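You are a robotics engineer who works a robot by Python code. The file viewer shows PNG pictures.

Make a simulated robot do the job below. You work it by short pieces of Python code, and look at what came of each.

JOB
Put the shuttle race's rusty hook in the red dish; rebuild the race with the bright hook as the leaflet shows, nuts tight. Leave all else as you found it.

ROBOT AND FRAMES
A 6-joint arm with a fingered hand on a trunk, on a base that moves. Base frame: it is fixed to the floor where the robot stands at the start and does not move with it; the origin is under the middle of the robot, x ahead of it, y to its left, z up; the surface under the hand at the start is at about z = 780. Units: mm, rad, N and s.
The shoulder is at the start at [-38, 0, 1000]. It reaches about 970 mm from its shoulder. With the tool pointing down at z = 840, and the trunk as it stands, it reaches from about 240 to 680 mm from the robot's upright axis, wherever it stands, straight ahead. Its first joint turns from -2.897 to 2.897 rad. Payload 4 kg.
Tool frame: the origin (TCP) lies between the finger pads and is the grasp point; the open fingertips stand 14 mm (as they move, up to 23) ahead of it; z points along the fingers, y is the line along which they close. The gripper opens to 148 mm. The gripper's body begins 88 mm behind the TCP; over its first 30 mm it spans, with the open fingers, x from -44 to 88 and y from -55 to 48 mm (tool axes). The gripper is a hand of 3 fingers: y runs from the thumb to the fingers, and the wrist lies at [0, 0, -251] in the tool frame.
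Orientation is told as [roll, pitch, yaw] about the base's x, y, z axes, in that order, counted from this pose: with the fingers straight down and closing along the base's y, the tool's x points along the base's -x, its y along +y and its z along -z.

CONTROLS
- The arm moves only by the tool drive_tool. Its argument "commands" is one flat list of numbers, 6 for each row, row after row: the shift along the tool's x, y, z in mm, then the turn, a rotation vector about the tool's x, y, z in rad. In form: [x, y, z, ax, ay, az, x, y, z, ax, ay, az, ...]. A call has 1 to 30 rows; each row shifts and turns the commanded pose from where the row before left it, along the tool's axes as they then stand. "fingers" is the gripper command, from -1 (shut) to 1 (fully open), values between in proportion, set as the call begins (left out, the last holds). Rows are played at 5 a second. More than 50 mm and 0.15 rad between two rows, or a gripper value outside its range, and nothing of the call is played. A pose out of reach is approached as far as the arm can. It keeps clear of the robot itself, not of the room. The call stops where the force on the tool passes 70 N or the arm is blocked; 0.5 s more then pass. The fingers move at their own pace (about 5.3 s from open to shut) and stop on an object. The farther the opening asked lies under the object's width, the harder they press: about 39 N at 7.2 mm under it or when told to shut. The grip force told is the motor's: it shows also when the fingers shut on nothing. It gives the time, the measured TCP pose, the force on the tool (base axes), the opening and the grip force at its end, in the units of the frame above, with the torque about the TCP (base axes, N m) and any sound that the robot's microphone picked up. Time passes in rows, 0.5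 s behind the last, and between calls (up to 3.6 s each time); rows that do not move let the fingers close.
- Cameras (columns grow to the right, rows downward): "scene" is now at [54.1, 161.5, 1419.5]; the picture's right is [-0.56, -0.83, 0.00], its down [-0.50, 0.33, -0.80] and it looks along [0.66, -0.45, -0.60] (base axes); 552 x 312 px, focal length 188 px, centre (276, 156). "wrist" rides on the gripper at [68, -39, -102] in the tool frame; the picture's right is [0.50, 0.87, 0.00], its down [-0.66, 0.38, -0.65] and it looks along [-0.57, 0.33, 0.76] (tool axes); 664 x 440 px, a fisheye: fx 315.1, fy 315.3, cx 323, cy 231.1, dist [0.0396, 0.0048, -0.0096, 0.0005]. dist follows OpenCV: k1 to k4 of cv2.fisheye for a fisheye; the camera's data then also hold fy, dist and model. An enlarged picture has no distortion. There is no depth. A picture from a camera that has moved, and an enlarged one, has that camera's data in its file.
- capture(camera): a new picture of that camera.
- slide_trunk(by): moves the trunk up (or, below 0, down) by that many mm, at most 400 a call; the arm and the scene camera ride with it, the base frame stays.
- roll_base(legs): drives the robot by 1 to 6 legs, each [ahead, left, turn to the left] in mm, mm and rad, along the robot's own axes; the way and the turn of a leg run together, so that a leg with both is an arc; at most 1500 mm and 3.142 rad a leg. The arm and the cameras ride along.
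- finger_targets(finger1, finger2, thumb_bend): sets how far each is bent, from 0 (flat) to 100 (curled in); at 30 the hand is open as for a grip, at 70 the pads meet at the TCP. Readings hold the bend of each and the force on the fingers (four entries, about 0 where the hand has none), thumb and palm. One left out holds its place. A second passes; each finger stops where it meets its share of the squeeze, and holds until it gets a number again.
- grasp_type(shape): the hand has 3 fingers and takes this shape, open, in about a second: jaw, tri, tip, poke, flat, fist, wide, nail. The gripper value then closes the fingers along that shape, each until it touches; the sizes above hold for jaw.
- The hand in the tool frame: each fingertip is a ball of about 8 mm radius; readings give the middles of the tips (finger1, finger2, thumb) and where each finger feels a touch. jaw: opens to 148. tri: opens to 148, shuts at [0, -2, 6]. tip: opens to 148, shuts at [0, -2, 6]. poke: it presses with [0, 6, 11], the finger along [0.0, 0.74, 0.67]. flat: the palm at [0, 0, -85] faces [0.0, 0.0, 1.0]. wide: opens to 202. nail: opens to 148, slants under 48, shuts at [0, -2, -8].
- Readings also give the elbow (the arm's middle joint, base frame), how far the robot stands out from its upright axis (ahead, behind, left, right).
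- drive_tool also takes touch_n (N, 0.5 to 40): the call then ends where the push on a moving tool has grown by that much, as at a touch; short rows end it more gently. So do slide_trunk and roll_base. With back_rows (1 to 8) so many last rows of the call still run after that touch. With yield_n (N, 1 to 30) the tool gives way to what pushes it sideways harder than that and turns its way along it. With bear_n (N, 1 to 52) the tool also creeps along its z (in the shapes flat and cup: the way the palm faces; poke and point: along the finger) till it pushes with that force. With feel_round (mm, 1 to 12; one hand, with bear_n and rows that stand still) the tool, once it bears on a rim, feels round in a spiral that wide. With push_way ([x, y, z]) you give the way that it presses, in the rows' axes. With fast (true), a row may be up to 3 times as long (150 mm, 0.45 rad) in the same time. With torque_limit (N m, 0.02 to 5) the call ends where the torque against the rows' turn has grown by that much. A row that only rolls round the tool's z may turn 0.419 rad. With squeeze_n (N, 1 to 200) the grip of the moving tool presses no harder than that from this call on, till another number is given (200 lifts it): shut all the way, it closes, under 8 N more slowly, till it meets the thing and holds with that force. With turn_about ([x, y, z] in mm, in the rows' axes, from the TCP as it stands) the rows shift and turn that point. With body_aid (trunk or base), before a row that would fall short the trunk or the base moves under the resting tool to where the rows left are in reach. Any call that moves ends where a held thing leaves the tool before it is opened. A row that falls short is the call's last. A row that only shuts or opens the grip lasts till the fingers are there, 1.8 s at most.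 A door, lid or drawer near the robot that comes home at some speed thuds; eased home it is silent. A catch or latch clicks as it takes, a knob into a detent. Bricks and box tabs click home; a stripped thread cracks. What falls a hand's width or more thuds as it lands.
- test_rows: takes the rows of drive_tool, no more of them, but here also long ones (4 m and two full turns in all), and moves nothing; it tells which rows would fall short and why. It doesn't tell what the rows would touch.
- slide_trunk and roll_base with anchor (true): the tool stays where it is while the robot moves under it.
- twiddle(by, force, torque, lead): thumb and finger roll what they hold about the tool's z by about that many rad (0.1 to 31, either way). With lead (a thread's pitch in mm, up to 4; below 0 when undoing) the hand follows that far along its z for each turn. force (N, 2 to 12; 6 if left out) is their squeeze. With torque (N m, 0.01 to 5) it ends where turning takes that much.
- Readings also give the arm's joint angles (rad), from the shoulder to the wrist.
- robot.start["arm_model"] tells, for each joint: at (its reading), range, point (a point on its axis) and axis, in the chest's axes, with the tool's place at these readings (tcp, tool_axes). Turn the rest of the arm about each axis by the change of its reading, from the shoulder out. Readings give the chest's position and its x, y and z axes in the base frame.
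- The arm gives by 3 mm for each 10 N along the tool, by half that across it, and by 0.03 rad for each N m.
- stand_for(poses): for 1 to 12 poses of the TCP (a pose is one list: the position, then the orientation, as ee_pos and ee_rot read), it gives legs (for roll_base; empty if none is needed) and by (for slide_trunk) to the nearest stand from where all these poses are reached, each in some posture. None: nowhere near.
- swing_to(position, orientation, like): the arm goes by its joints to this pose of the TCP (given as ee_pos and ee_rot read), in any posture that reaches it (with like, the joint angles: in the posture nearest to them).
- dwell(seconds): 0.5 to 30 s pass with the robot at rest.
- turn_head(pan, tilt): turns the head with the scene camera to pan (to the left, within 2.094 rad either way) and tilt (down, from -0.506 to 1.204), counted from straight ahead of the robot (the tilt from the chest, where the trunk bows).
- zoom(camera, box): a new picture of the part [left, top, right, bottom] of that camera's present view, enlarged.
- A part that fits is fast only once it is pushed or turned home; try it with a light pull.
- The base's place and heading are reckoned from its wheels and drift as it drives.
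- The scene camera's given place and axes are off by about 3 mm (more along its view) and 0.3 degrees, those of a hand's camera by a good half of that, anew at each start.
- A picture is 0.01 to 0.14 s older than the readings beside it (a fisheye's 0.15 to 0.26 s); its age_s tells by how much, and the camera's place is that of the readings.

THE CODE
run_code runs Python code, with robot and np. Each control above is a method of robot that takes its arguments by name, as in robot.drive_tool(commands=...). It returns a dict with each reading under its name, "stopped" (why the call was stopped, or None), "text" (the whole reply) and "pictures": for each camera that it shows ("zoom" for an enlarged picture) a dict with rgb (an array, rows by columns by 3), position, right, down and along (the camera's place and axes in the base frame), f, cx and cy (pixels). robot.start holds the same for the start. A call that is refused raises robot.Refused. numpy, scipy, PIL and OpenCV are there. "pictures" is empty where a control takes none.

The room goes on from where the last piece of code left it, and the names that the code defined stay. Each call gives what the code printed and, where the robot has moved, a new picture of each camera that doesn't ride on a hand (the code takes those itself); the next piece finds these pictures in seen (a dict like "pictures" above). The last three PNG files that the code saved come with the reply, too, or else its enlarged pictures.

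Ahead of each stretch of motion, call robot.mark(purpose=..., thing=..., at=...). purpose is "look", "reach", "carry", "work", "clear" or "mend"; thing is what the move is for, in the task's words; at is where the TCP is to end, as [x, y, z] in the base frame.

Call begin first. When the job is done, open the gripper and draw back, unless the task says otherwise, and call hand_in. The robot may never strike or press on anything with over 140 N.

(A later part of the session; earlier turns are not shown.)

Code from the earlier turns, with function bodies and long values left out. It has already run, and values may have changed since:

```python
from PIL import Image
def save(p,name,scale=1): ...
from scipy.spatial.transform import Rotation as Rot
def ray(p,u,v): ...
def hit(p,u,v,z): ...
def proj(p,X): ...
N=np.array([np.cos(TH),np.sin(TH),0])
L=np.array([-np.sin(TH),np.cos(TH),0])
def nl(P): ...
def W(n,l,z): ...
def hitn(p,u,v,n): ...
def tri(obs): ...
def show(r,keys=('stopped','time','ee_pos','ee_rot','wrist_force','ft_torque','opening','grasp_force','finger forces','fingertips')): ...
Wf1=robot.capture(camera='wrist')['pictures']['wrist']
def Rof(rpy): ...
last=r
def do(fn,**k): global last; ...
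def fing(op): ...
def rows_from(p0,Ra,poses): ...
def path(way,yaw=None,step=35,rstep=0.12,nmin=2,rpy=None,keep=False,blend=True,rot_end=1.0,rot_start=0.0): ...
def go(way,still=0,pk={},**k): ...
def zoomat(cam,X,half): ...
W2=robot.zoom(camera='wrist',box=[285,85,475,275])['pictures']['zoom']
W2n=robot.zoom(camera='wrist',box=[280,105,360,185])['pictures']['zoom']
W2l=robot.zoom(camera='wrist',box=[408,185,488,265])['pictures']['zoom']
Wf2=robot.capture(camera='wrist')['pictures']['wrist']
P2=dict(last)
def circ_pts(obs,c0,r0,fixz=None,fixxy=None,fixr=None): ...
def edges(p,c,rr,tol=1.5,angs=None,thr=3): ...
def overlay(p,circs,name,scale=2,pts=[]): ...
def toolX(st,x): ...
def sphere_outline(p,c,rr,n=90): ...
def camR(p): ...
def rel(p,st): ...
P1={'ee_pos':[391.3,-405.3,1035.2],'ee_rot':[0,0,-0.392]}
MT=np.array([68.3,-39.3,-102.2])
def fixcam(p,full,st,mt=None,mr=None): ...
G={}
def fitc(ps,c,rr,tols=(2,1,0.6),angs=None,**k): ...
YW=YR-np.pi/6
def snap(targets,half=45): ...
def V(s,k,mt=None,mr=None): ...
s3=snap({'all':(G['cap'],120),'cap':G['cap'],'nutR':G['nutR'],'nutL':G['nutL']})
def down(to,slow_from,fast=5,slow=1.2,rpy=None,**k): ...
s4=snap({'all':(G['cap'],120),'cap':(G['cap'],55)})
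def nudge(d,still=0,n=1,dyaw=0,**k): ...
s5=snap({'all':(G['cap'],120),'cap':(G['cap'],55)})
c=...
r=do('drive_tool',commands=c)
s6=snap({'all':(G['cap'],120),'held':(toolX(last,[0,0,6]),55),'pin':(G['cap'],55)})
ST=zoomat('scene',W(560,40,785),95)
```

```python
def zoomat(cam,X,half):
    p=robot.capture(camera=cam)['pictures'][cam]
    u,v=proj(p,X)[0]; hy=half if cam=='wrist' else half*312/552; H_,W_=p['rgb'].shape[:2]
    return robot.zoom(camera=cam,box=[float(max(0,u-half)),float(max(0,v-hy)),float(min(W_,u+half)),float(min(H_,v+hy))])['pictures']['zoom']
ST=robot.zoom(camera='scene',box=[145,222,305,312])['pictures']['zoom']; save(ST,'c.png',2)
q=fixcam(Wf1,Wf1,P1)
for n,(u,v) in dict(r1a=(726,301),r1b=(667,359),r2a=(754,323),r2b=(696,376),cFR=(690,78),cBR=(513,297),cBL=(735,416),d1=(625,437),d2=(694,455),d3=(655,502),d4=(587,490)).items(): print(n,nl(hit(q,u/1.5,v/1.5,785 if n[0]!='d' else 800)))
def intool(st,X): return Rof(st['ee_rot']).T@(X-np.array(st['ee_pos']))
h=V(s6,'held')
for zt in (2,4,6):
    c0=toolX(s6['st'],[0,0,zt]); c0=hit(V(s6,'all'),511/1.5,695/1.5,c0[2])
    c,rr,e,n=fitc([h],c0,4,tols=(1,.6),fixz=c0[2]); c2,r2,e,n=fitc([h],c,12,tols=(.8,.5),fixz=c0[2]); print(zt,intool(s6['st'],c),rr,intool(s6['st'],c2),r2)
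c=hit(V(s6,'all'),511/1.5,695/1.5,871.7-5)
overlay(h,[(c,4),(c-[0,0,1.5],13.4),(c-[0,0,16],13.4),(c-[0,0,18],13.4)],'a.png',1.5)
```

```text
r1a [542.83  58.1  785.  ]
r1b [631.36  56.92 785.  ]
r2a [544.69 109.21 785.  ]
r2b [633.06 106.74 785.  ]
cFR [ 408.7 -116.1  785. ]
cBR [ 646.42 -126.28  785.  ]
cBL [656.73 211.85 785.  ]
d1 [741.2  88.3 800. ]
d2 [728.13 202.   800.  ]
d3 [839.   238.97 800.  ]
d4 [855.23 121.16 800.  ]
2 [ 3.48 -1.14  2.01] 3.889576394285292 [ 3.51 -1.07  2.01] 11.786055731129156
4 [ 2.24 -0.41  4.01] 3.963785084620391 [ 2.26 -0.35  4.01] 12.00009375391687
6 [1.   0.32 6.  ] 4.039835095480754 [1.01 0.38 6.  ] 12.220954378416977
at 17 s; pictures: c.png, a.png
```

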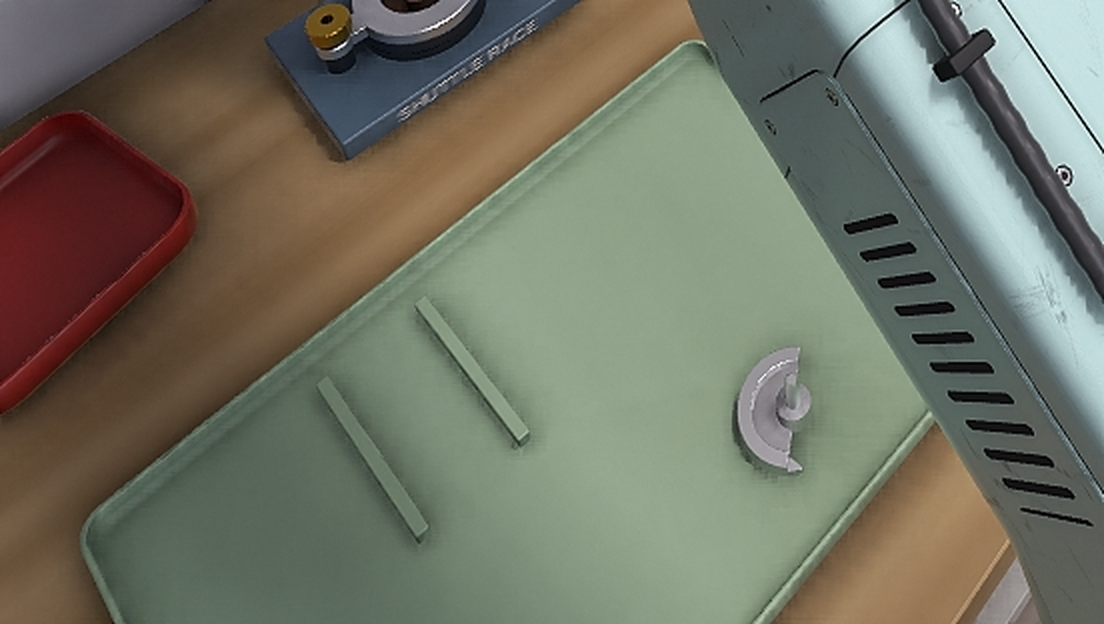

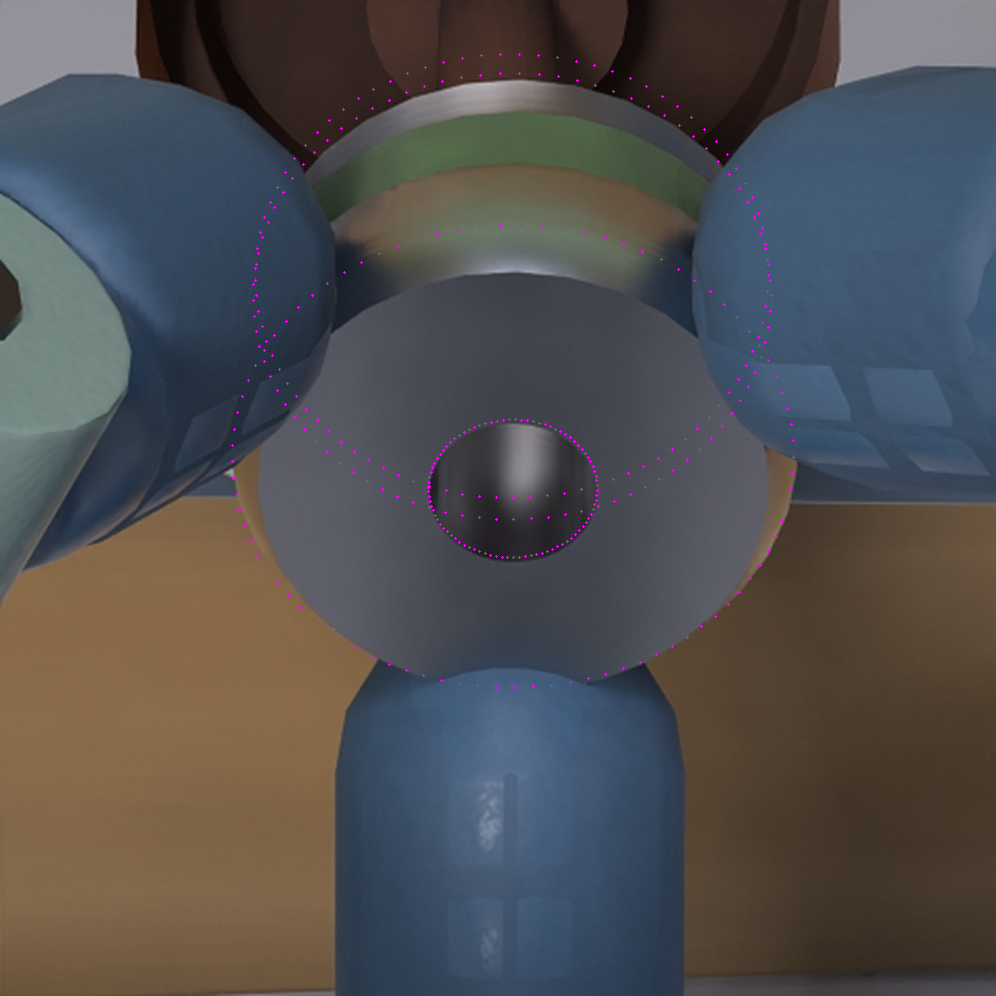

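```python
MT=MT+np.array([-0.85,-0.35,-1.5])
BOB=W(555,-70,804)
robot.mark(purpose='carry',thing='bobbin case',at=BOB.tolist())
r=go([W(600,-63,872),W(555,-70,822)],yaw=YW,step=35); show(r)
s7=snap({'held':(toolX(last,[0,0,6]),55),'hook':(W(466,-20,790),70)})
r=down(W(555,-70,797),810,touch_n=1.5); show(r)
s8=snap({'held':(toolX(last,[0,0,6]),70),'hook':(W(466,-20,790),70)})
save(s8['full'],'a.png',1.5); save(zoomat('scene',BOB,25),'b.png',2)
```

```text
stopped: None; time: 18.7; ee_pos: [486.2, -270.5, 821.2]; ee_rot: [0.003, -0.001, -0.969]; wrist_force: [-0.6, -0.1, 0.7]; ft_torque: [0.01, -0.03, 0.0]; opening: 23.8; grasp_force: 7.7; finger forces: [6.5, 6.2, 0.1, 0.1, 6.8, 0.0]; fingertips: [[16.3, 8.3, 5.0], [-17.0, 9.1, 4.8], [0.5, -18.2, 4.8]] | nl [551.92 -70.31 821.2 ]
    touch [[11.1, 5.9, 5.6], [-12.3, 7.2, 4.9], [0.7, -12.8, 4.7]]
    joints allow a turn about the tool's z of [4.189, -1.571]
stopped: stopped in row 11: the force on the tool changed by as much as was asked; the commanded pose now lies on the row's line, as far along as the tool got; time: 21.5; ee_pos: [491.0, -272.9, 804.0]; ee_rot: [0.001, -0.001, -0.969]; wrist_force: [0.0, -0.6, 0.9]; ft_torque: [0.04, 0.0, 0.0]; opening: 23.8; grasp_force: 8.6; finger forces: [7.0, 6.6, 0.0, 0.2, 6.9, 0.0]; fingertips: [[16.3, 8.3, 5.0], [-15.3, 10.0, 5.2], [0.5, -18.2, 4.8]] | nl [557.27 -70.75 804.  ]
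    touch [[11.5, 6.1, 5.0], [-11.1, 7.3, 4.9], [1.0, -12.8, 5.3]]
    joints allow a turn about the tool's z of [4.189, -1.571]
    stopped in row 11 the force on the tool changed by as much as was asked; the commanded pose now lies on the row's line, as far along as the tool got
at 21 s; pictures: scene, a.png, b.png
```

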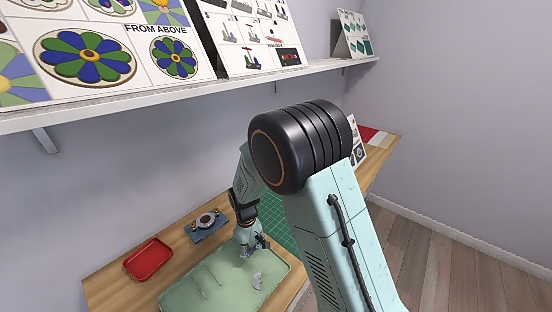

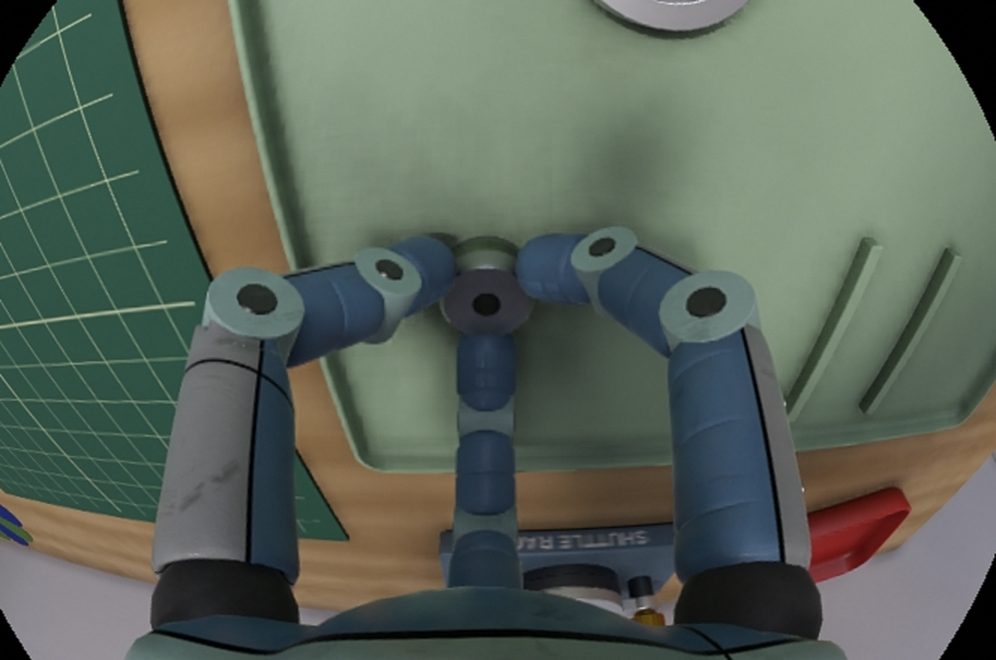

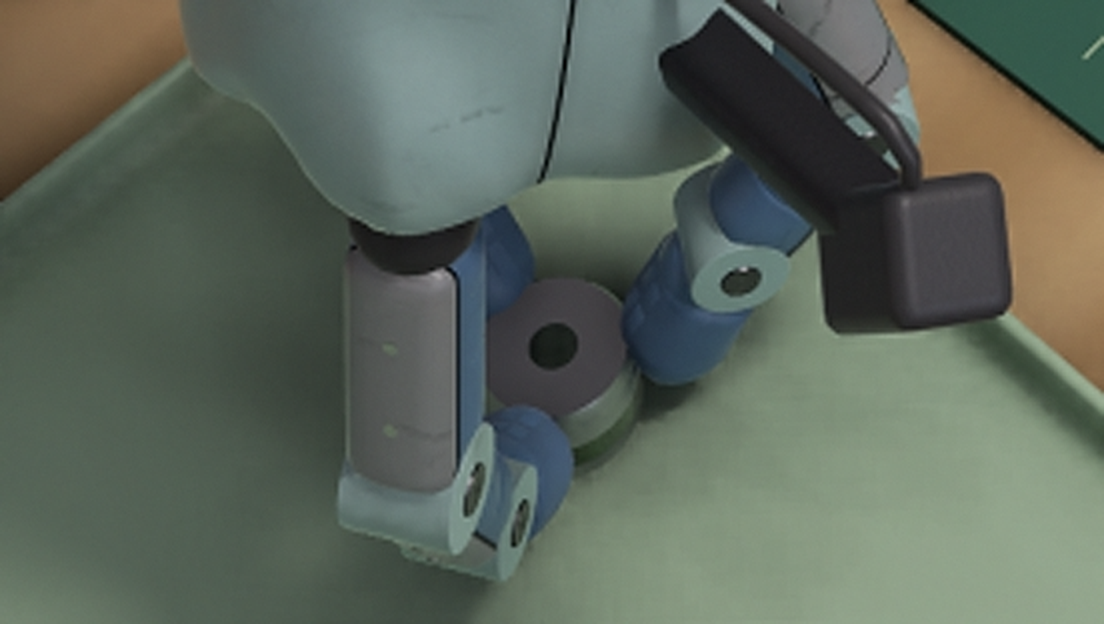

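```python
BOB=np.array(last['ee_pos']); 
robot.mark(purpose='clear',thing='bobbin case',at=(BOB+[0,0,20]).tolist())
r=do('drive_tool',commands=[0.]*6,fingers=fing(36)); show(r)
s9=snap({'held':(toolX(last,[0,0,6]),70)})
nR=W(774.6,-85.5,832.5)
robot.mark(purpose='reach',thing='right nut',at=(nR+[0,0,3.5]).tolist())
r=go([BOB+[0,0,55],W(720,-84,872),W(774.6,-85.5,860)],yaw=YW,step=40,still=1); show(r)
s10=snap({'all':(W(777,-50,820),130),'nut':(nR,45),'ring':(W(777.5,-34,819),110)})
save(s9['held'],'b.png',1)
overlay(V(s10,'all'),[(nR,3.3),(W(777.5,-34,819),21.5)],'a.png',1.5)
```

```text
stopped: None; time: 22.4; ee_pos: [491.0, -272.9, 803.9]; ee_rot: [0.001, -0.001, -0.969]; wrist_force: [-1.2, -0.7, -1.1]; ft_torque: [0.04, 0.03, 0.02]; opening: 36.8; grasp_force: 0.1; finger forces: [0.2, 0.1, 0.0, 0.0, 0.0, 0.1]; fingertips: [[21.7, 12.4, 5.6], [-21.6, 13.2, 5.3], [-0.5, -25.6, 5.8]] | nl [557.27 -70.75 803.9 ]
    mean force [-0.07, -0.04, 0.36]
    joints allow a turn about the tool's z of [4.189, -1.571]
stopped: None; time: 24.8; ee_pos: [686.4, -365.3, 859.9]; ee_rot: [-0.001, 0.001, -0.958]; wrist_force: [-0.4, 0.4, -0.5]; ft_torque: [0.0, 0.01, 0.0]; opening: 37.1; grasp_force: 0.1; finger forces: [0.1, 0.0, 0.0, 0.0, 0.1, 0.0]; fingertips: [[23.5, 13.8, 6.4], [-21.6, 13.2, 5.3], [0.2, -26.0, 5.2]] | nl [773.02 -83.87 859.9 ]
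    joints allow a turn about the tool's z of [4.189, -1.745]
at 25 s; pictures: scene, b.png, a.png
```

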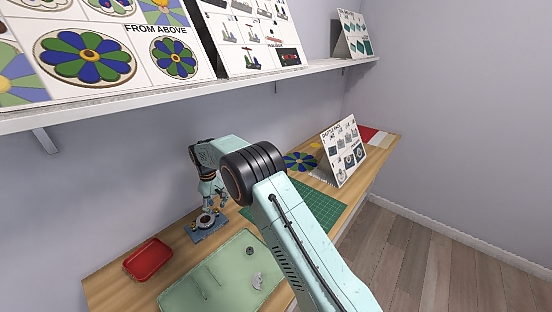

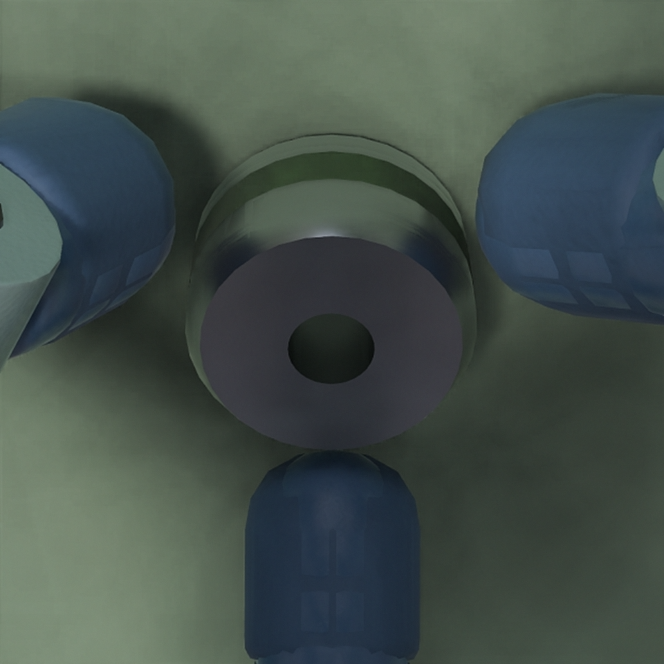

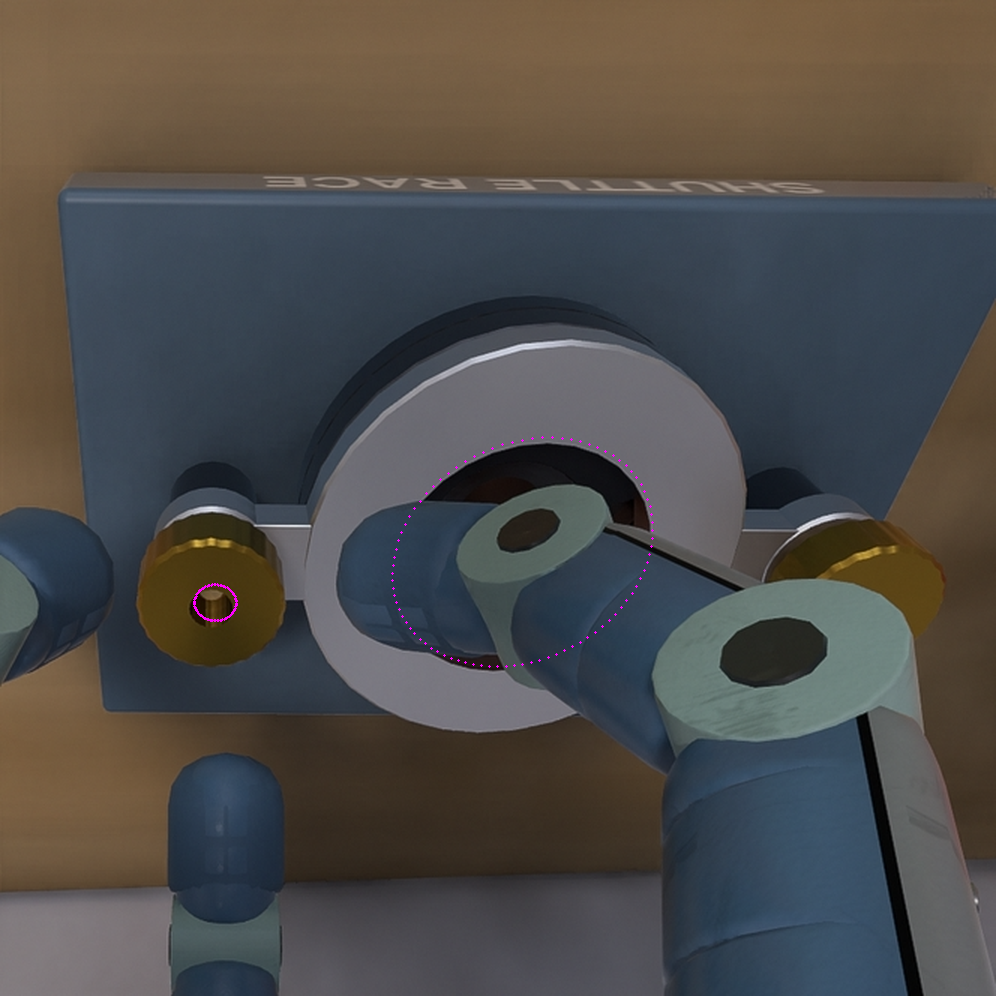

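```python
A2=fixcam(W2,Wf2,P2);A2n=fixcam(W2n,Wf2,P2);A2l=fixcam(W2l,Wf2,P2)
for nm,p in (('A2',A2),('s3',V(s3,'all')),('s4',V(s4,'all')),('s6',V(s6,'all')),('s10',V(s10,'ring'))):
    c,rr,e,n=fitc([p],W(777.8,-34,819),21.5,tols=(2,1,.6),fixz=819); 
    c2,r2,e2,n2=fitc([p],c,36.6,tols=(1.2,.6),fixz=818,angs=np.arange(-60,60,3)); print(nm,'ring in',nl(c),round(rr,2),round(e,2),n,'out',nl(c2),round(r2,2),round(e2,2),n2)
for nm,p,c0 in (('A2R',A2n,hit(A2n,502/1.5,615/1.5,833)),('A2L',A2l,hit(A2,534,525.5,833)),('s6R',V(s6,'all'),hit(V(s6,'all'),137/1.5,564/1.5,833)),('s10R',V(s10,'nut'),hit(V(s10,'all'),211/1.5,607/1.5,833))):
    c,rr,e,n=fitc([p],c0,3.3,tols=(.8,.5),fixz=833); print(nm,nl(c),rr,e,n)
overlay(V(s10,'nut'),[(c,3.3),(c-[0,0,1],11.5),(c-[0,0,11],11.5),(c-[0,0,15],10),(c-[0,0,22],10),(c-[0,0,38],7.5)],'a.png',1.5)
print(nl(c-last['ee_pos']))
```

```text
A2 ring in [778.95 -33.99 819.  ] 21.52 0.03 56 out [778.7  -33.86 818.  ] 37.01 0.05 40
s3 ring in [777.64 -34.77 819.  ] 21.6 0.04 65 out [778.05 -34.79 818.  ] 36.63 0.04 39
s4 ring in [777.4  -34.79 819.  ] 21.38 0.05 62 out [777.67 -34.81 818.  ] 36.47 0.06 30
s6 ring in [779.87 -34.47 819.  ] 21.49 0.04 41 out [778.37 -34.68 818.  ] 38.19 0.27 9
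s10 ring in [778.46 -34.17 819.  ] 21.52 0.04 43 out [777.92 -33.86 818.  ] 37.34 0.07 32
A2R [775.74 -85.98 833.  ] 3.426840300779008 0.018263866447928212 72
A2L [782.56  18.33 833.  ] 3.4363690341217485 0.021564194548304716 72
s6R [776.86 -86.63 833.  ] 3.4300551216426425 0.03691133445945449 70
s10R [775.29 -86.23 833.  ] 3.4279425777156955 0.02081015156244681 72
[  2.27  -2.36 -26.9 ]
at 25 s; pictures: a.png
```

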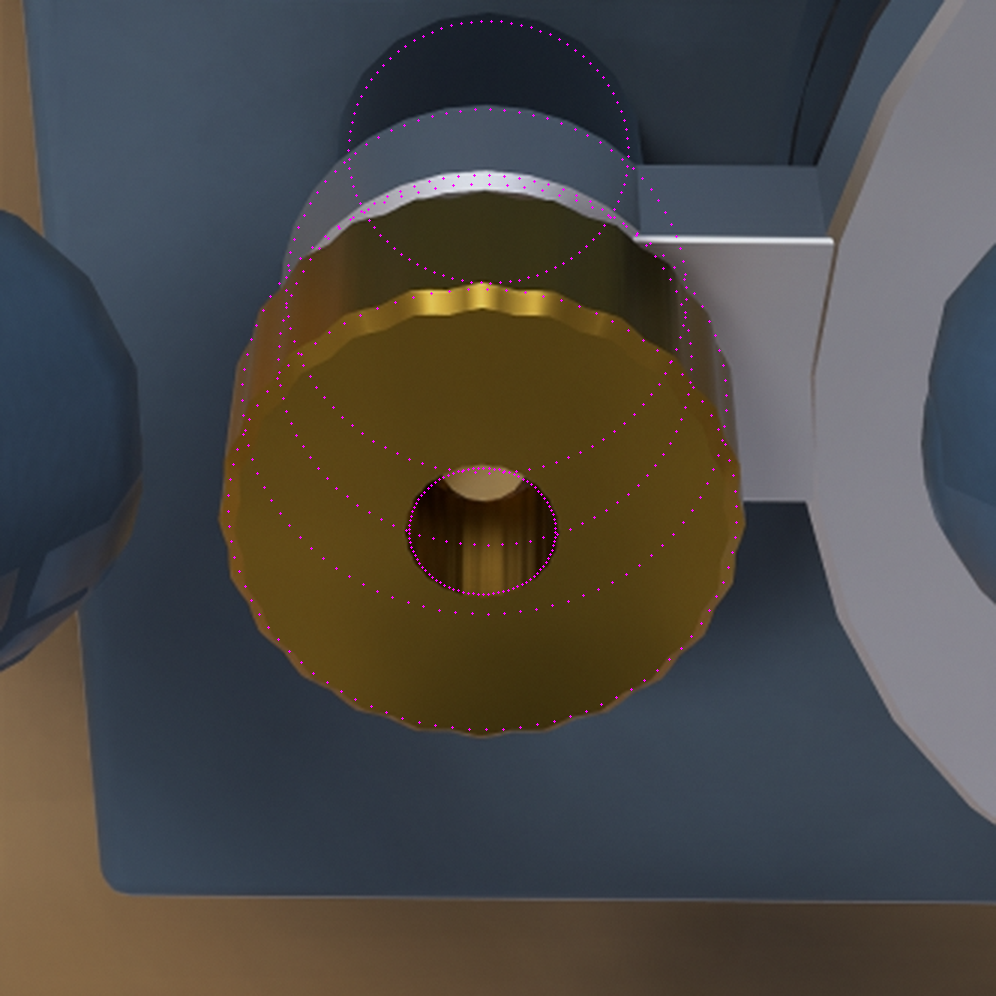

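```python
def slide(d,zs,still=0,dyaw=0,**k):
    # lateral part in the first rows, then straight down/up by the steps zs
    R=Rof(last['ee_rot']); c=[]; n=max(1,min(2,len(zs)))
    for i,dz in enumerate(zs):
        v=R.T@W(d[0]/n if i<n else 0,d[1]/n if i<n else 0,dz); a=-dyaw/n if i<n else 0.
        c+=[float(x) for x in v]+[0.,0.,float(a)]; R=R@Rot.from_rotvec([0,0,a]).as_matrix()
    return do('drive_tool',commands=c+[0.]*6*still,**k)
r=slide([2.27,-2.36],[-4,-6,-6,-4.5,-3.1],still=1,fingers=fing(32)); show(r)
def nutfit(s,key,z,c0=None):
    p=V(s,key); c0=toolX(s['st'],[0,0,s['st']['ee_pos'][2]-z]) if c0 is None else c0
    c,rr,e,n=fitc([p],c0,3.43,tols=(2,1.2,.8,.5),fixz=z)
    return c,rr,e,n
s11=snap({'nut':(toolX(last,[0,0,4]),50),'all':(toolX(last,[0,0,4]),150)})
c,rr,e,n=nutfit(s11,'nut',833); print(nl(c-last['ee_pos']),rr,e,n)
overlay(V(s11,'nut'),[(c,rr),(toolX(last,[0,0,3.3]),11.5)],'a.png',1.5)
```

```text
stopped: None; time: 26.1; ee_pos: [688.4, -368.4, 835.4]; ee_rot: [0.001, 0.001, -0.958]; wrist_force: [-0.5, 0.5, 0.1]; ft_torque: [0.06, -0.02, 0.01]; opening: 32.5; grasp_force: 0.0; finger forces: [0.9, 0.1, 0.0, 0.0, 0.1, 0.0]; fingertips: [[20.7, 10.5, 5.9], [-21.4, 12.0, 5.8], [0.4, -23.5, 7.2]] | nl [776.03 -86.   835.4 ]
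    touch [[18.0, 13.4, 14.3], None, None]
    joints allow a turn about the tool's z of [4.189, -1.745]
[-1.02  1.2  -2.4 ] 3.4382389083014635 0.020338819168254307 72
at 26 s; pictures: scene, a.png
```

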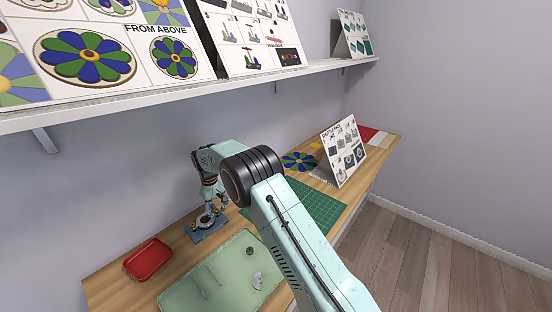

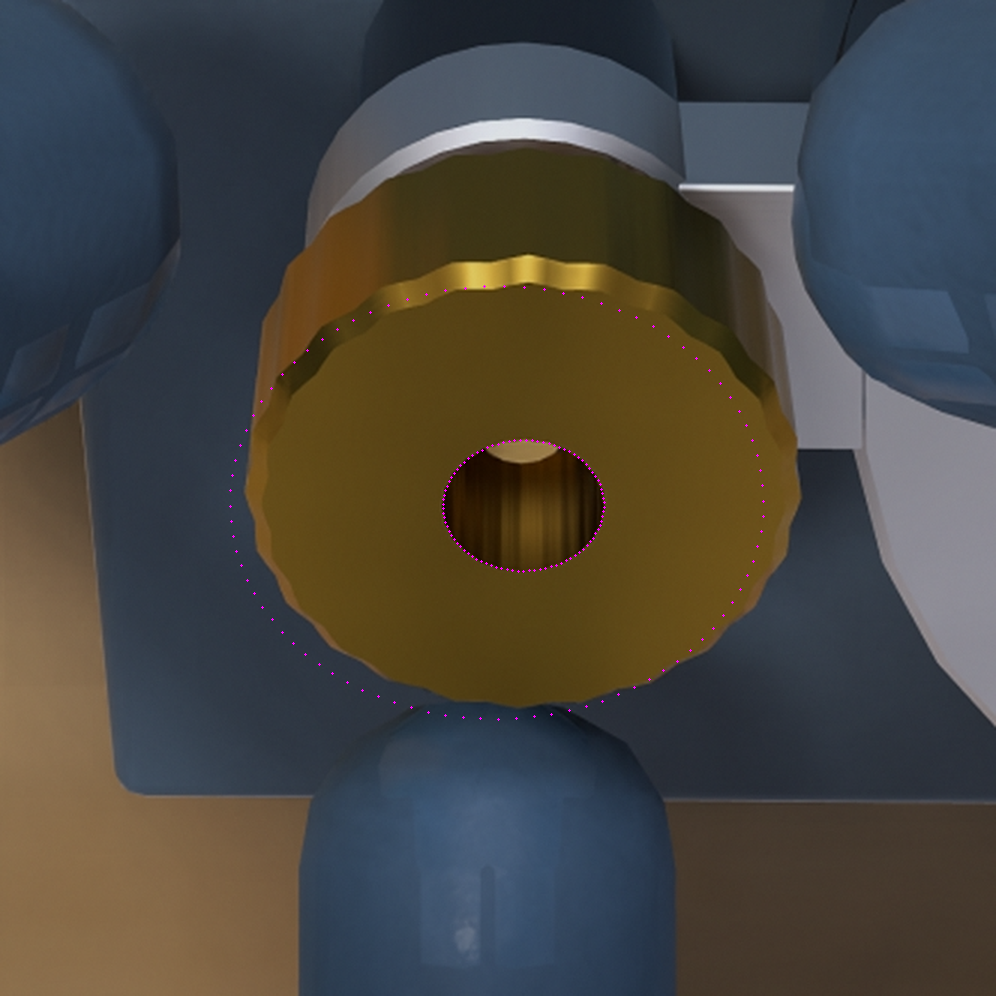

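```python
r=nudge([-0.7,1.0,0.9],fingers=fing(28)); show(r)
s12=snap({'nut':(toolX(last,[0,0,4]),50),'all':(toolX(last,[0,0,4]),150)})
c,rr,e,n=nutfit(s12,'nut',833); print(nl(c-last['ee_pos']),rr,e,n)
if np.linalg.norm((c-last['ee_pos'])[:2])<1.2:
    robot.mark(purpose='work',thing='right nut',at=(np.array(last['ee_pos'])+[0,0,4]).tolist())
    r=do('twiddle',by=-6.28,lead=-1.0,force=8); print(r['text']); print(nl(r['ee_pos']))
    s13=snap({'nut':(toolX(last,[0,0,4]),50),'all':(toolX(last,[0,0,4]),150)})
    save(s13['all'],'a.png',1.5); save(zoomat('scene',W(776,-60,825),30),'b.png',2)
```

```text
stopped: None; time: 26.8; ee_pos: [688.4, -367.6, 835.6]; ee_rot: [0.001, 0.001, -0.958]; wrist_force: [0.6, 0.3, -0.4]; ft_torque: [0.01, 0.01, 0.0]; opening: 29.2; grasp_force: 7.1; finger forces: [3.7, 3.0, 0.0, 0.1, 2.8, 0.0]; fingertips: [[15.2, 9.3, 4.4], [-13.7, 7.8, 3.0], [0.4, -18.5, 4.2]] | nl [775.73 -85.26 835.6 ]
    touch [[10.1, 4.8, 4.1], [-8.6, 4.9, 2.9], [0.7, -12.7, 4.7]]
    joints allow a turn about the tool's z of [4.189, -1.745]
[-0.79 -0.48 -2.6 ] 3.451096918002055 0.02357886821650723 71
time: 54.2
ee_pos: [688.7, -368.6, 835.5]
ee_rot: [0.0, 0.003, -0.961]
wrist_force: [0.3, 0.0, 0.2]
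mean force: [-0.25, -0.19, -0.61]
ft_torque: [0.03, 0.02, 0.0]
opening: 38.3
grasp_force: 0.1
shape: tip
bend: [60.0, 60.0, 60.0]
finger forces: [0.0, 0.0, 0.0, 0.1, 0.0, 0.0]
fingertips: [[22.9, 13.8, 5.9], [-22.8, 13.2, 5.5], [-1.2, -26.8, 5.6]]
joint angles: [0.178, 0.695, 0.0, 1.143, 0.04, 1.114, -1.197]
elbow: [417.8, -187.4, 1207.4]
trunk travel left (down, up): [-150.0, 167.0]
robot x, y, heading: [186.2, -36.8, -0.392]
stands out: [661.0, 316.0, 365.0, 260.0]
chest position: [120.7, -14.6, 1006.4]
chest axes: [[0.9054, -0.3764, -0.1962], [0.3839, 0.9234, 0.0], [0.1811, -0.0753, 0.9806]]
head pan, tilt: [-0.852, 0.55]
fingers rolled: -6.283
strokes: 3
[776.38 -86.08 835.5 ]
at 54 s; pictures: scene, a.png, b.png
```

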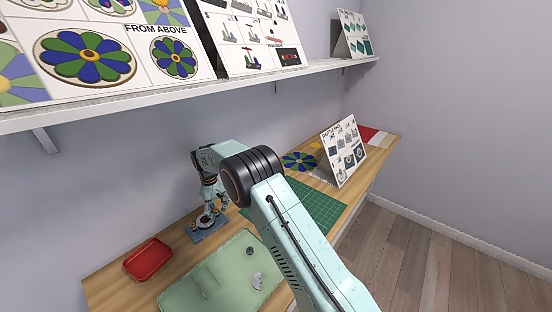

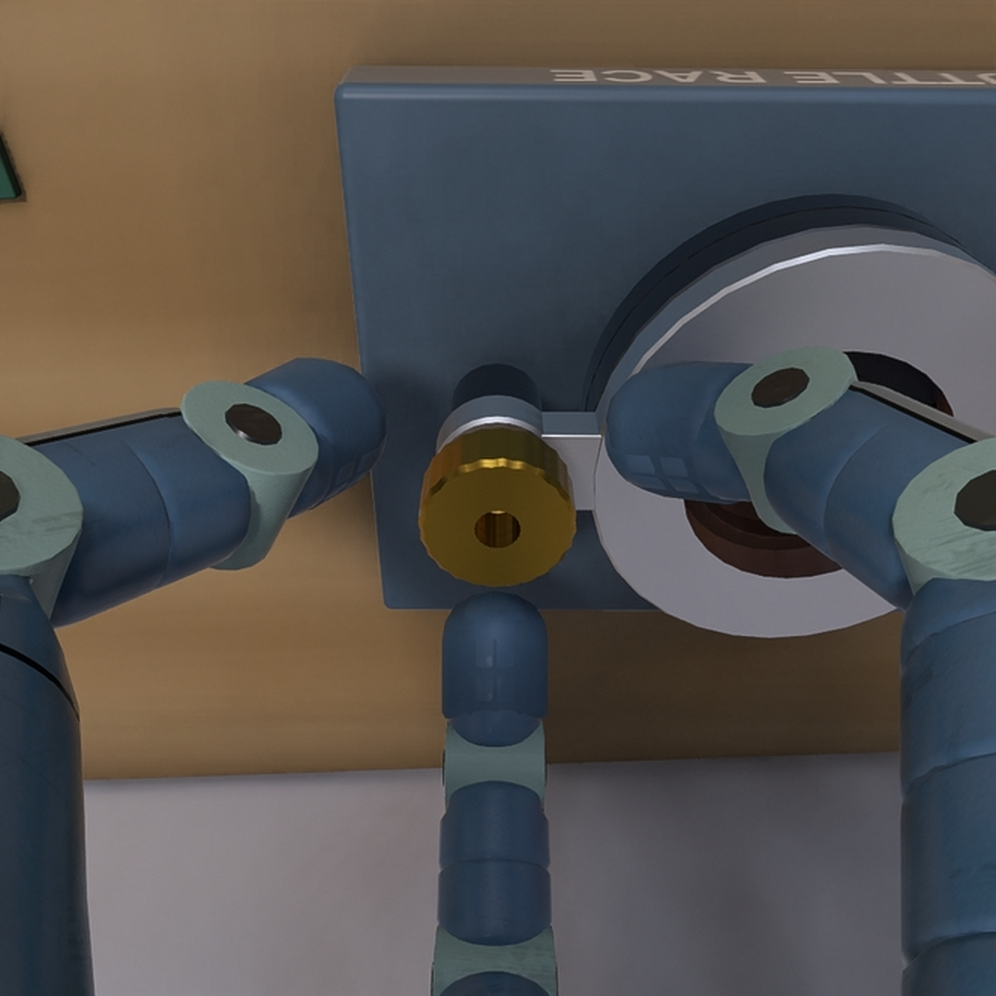

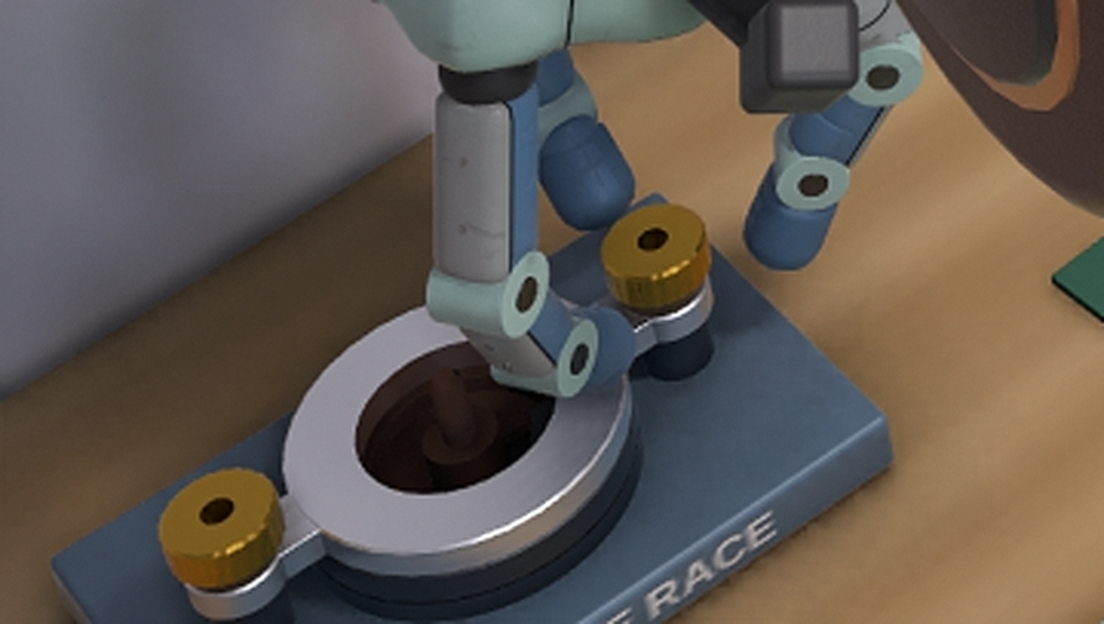

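```python
def nutrise(s,key='nut',base=None):
    p=V(s,key); base=W(775.5,-86.3,811) if base is None else base
    # lower edge of the ring's ear (r 10 at z 811), front arc, gives the stud axis
    az=np.degrees(np.arctan2((p['position']-base)@L,(p['position']-base)@N))
    c,rr,e,n=fitc([p],base,10,tols=(1.5,.8,.5),fixz=811,fixr=10,angs=az+np.arange(-60,61,3))
    best=None
    for z in np.arange(832,842,1.0):
        h,r2,e2,n2=fitc([p],np.r_[c[:2],z],3.43,tols=(.8,.5),fixz=z)
        if n2>50 and (best is None or e2+abs(r2-3.43)<best[0]): best=(e2+abs(r2-3.43),h,r2)
    h=best[1]; o=p['position']; d=h-o; t=((c-o)[:2]@d[:2])/(d[:2]@d[:2]); top=o+t*d
    return c,top,best[2]*t
for s in (s10,s11,s12,s13):
    c,top,rr=nutrise(s); print(nl(c),nl(top),rr,'rel',nl(top-s['st']['ee_pos']))
Image.fromarray(np.hstack([s12['nut']['rgb'],s13['nut']['rgb']])).save('a.png')
```

```text
[775.07 -86.22 811.  ] [775.07 -86.22 833.35] 3.4175707587261064 rel [  2.06  -2.35 -26.55]
numpy/_core/fromnumeric.py:3860: RuntimeWarning: Mean of empty slice.
  return _methods._mean(a, axis=axis, dtype=dtype,
numpy/_core/_methods.py:144: RuntimeWarning: invalid value encountered in scalar divide
  ret = ret.dtype.type(ret / rcount)
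[774.68 -84.78 811.  ] [774.68 -84.8  833.45] 3.423952715790592 rel [-1.35  1.21 -1.95]
[774.54 -85.71 811.  ] [774.54 -85.72 833.55] 3.432304328725064 rel [-1.19 -0.46 -2.05]
[775.65 -85.95 811.  ] [775.65 -85.93 834.03] 3.407799939390268 rel [-0.72  0.15 -1.47]
at 54 s; pictures: a.png
```

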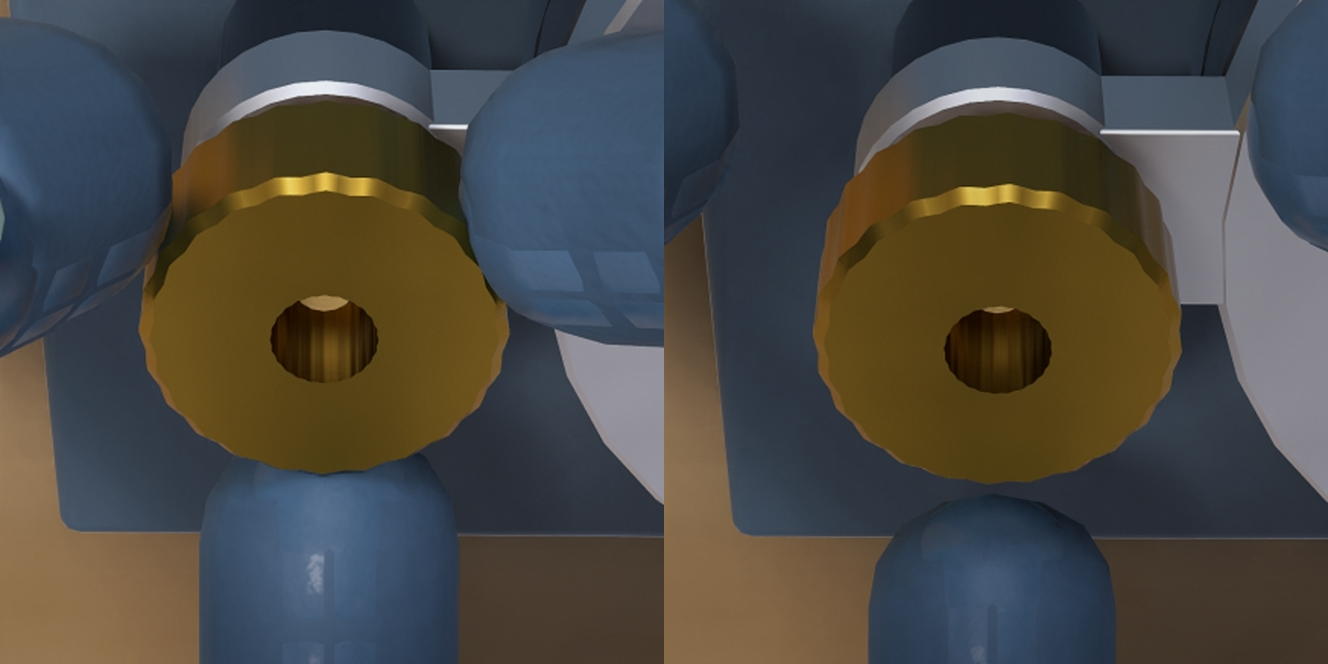

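```python
import warnings; warnings.filterwarnings('ignore')
r=do('twiddle',by=-25,lead=-1.0,force=8); print(r['text']); print(nl(r['ee_pos']))
s14=snap({'nut':(toolX(last,[0,0,4]),50),'all':(toolX(last,[0,0,4]),150)})
save(s14['all'],'a.png',1.5); save(zoomat('scene',W(776,-60,825),30),'b.png',2)
```

```text
time: 104.1
ee_pos: [688.5, -367.6, 842.4]
ee_rot: [0.007, 0.009, 0.445]
wrist_force: [0.7, 0.4, 0.2]
ft_torque: [0.0, -0.03, -0.01]
opening: 18.8
grasp_force: 8.4
shape: tip
bend: [66.0, 65.0, 65.0]
finger forces: [7.7, 7.2, 0.0, 0.1, 7.3, 0.0]
fingertips: [[14.3, 8.7, 5.9], [-15.2, 9.2, 5.2], [0.4, -15.8, 6.6]]
touch: [[9.1, 6.3, 5.7], [-9.6, 6.7, 4.6], [0.0, -9.9, 5.7]]
joint angles: [0.176, 0.696, 0.0, 1.124, 0.033, 1.14, -2.595]
elbow: [415.4, -189.5, 1205.5]
trunk travel left (down, up): [-150.0, 167.0]
robot x, y, heading: [186.2, -36.8, -0.392]
stands out: [647.0, 316.0, 365.0, 260.0]
chest position: [120.7, -14.6, 1006.4]
chest axes: [[0.9054, -0.3764, -0.1962], [0.3839, 0.9234, 0.0], [0.1812, -0.0753, 0.9806]]
head pan, tilt: [-0.852, 0.55]
fingers rolled: -13.963
strokes: 5
stopped: it has come off its thread and is still held
[775.82 -85.22 842.4 ]
at 104 s; pictures: scene, a.png, b.png
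```

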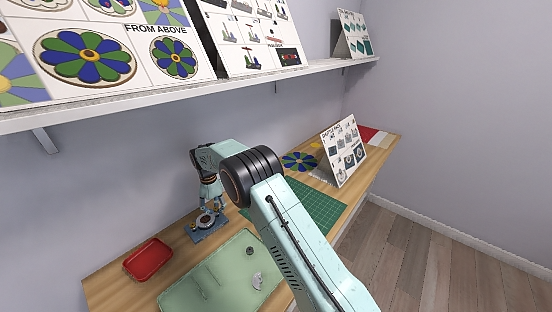

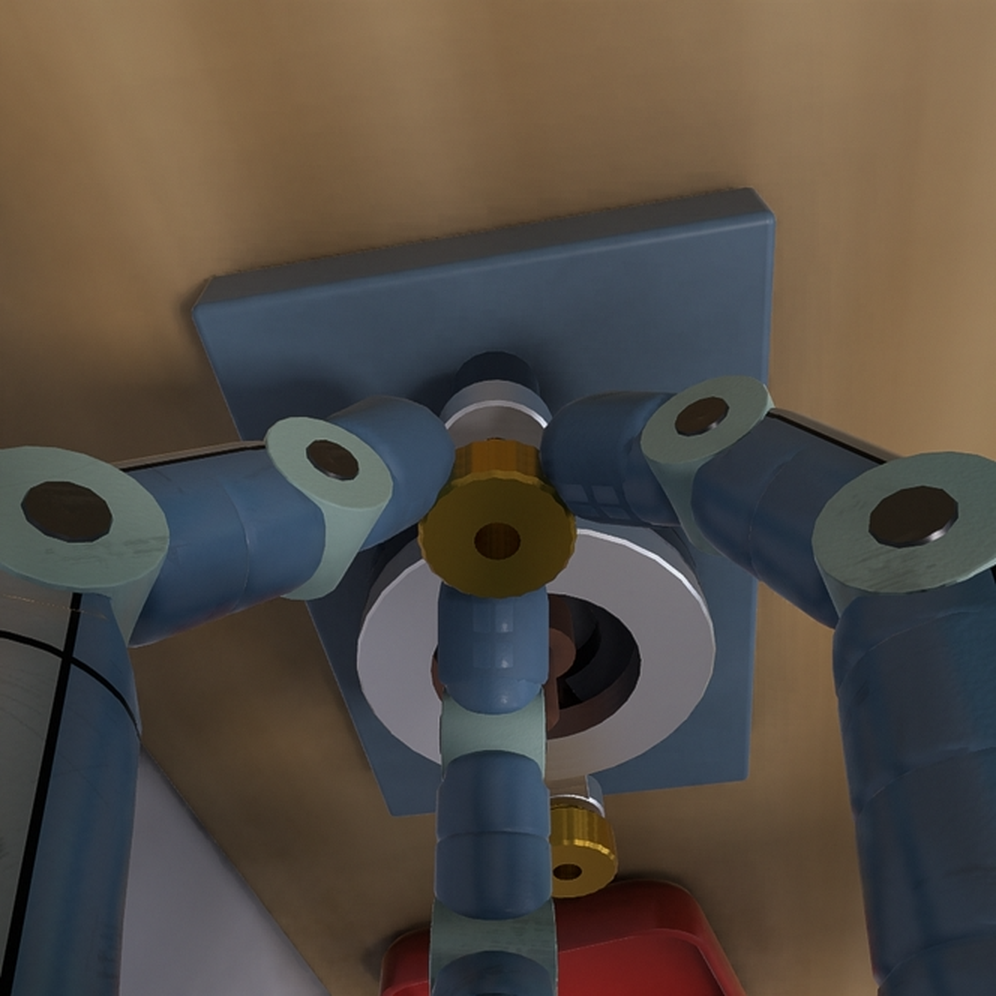

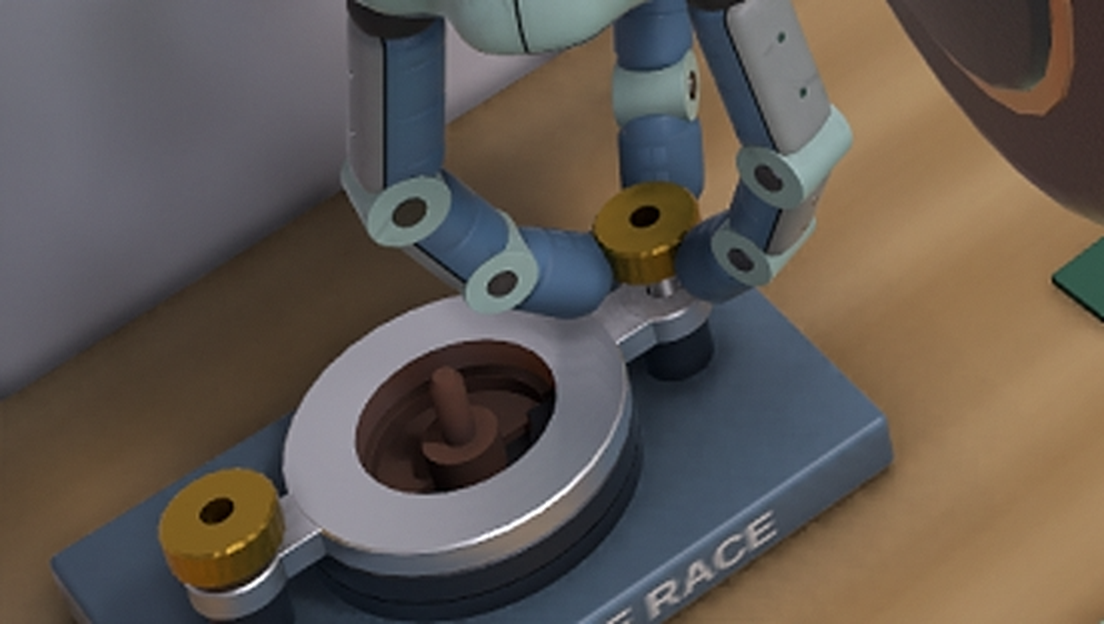

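```python
def heldtop(s,key,r0,z0=1):
    st=s['st']; p=V(s,key); c0=toolX(st,[0,0,z0])
    c,rr,e,n=fitc([p],c0,r0,tols=(2,1.2,.8,.5),fixz=c0[2])
    o=intool(st,p['position']); d=intool(st,c)-o; t=-(o[:2]@d[:2])/(d[:2]@d[:2]); return o+t*d,rr*t,e,n
print(heldtop(s14,'nut',3.43))
NR=W(600,-15,800.5)
robot.mark(purpose='carry',thing='right nut',at=NR.tolist())
p=np.array(last['ee_pos'])
c=[0,0,-3,0,0,0, 0,0,-5,0,0,0]
sv=last; last=dict(last); last['ee_pos']=(p+[0,0,8]).tolist()
c+=path([p+[0,0,35],W(640,-25,868),W(600,-15,815)],yaw=YW,step=35,rstep=0.145); last=sv
r=do('drive_tool',commands=c); show(r)
r=down(np.r_[last['ee_pos'][:2],796],805,touch_n=1.5); show(r)
s15=snap({'nut':(toolX(last,[0,0,4]),60)}); print(heldtop(s15,'nut',3.43))
save(s15['full'],'a.png',1.5); save(zoomat('scene',NR,25),'b.png',2)
```

```text
(array([ 0.04,  0.07, -0.43]), np.float64(3.436872206326439), np.float64(0.017950149313320063), 72)
stopped: stopped in row 6: the held thing left the tool; the commanded pose is now the measured one; time: 105.5; ee_pos: [657.1, -336.3, 875.4]; ee_rot: [-0.001, 0.005, 0.051]; wrist_force: [-1.0, 0.8, -0.3]; ft_torque: [0.03, -0.01, -0.03]; opening: 6.5; grasp_force: 0.0; finger forces: [0.0, 0.1, 0.0, 0.0, 0.1, 0.1]; fingertips: [[9.5, 5.0, 5.9], [-9.4, 5.4, 5.7], [0.3, -11.4, 6.1]] | nl [735.03 -67.84 875.4 ]
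    joints allow a turn about the tool's z of [5.061, -0.698]
    stopped in row 6 the held thing left the tool; the commanded pose is now the measured one
stopped: stopped in row 12: the force on the tool changed by as much as was asked; the commanded pose now lies on the row's line, as far along as the tool got; time: 108.5; ee_pos: [656.6, -336.5, 826.1]; ee_rot: [0.001, 0.005, 0.051]; wrist_force: [-0.5, -0.5, 0.2]; ft_torque: [0.0, 0.03, 0.0]; opening: 0.4; grasp_force: 2.7; finger forces: [0.0, 0.0, 0.0, 0.1, 0.0, 0.0]; fingertips: [[6.9, 4.5, 6.8], [-5.7, 4.0, 6.9], [0.3, -6.6, 6.3]] | nl [734.64 -68.21 826.1 ]
    joints allow a turn about the tool's z of [5.061, -0.698]
    stopped in row 12 the force on the tool changed by as much as was asked; the commanded pose now lies on the row's line, as far along as the tool got
(array([ 0.22,  0.36, -1.26]), np.float64(3.0949992516538476), np.float64(0.1672391369177193), 37)
at 109 s; pictures: scene, a.png, b.png
```

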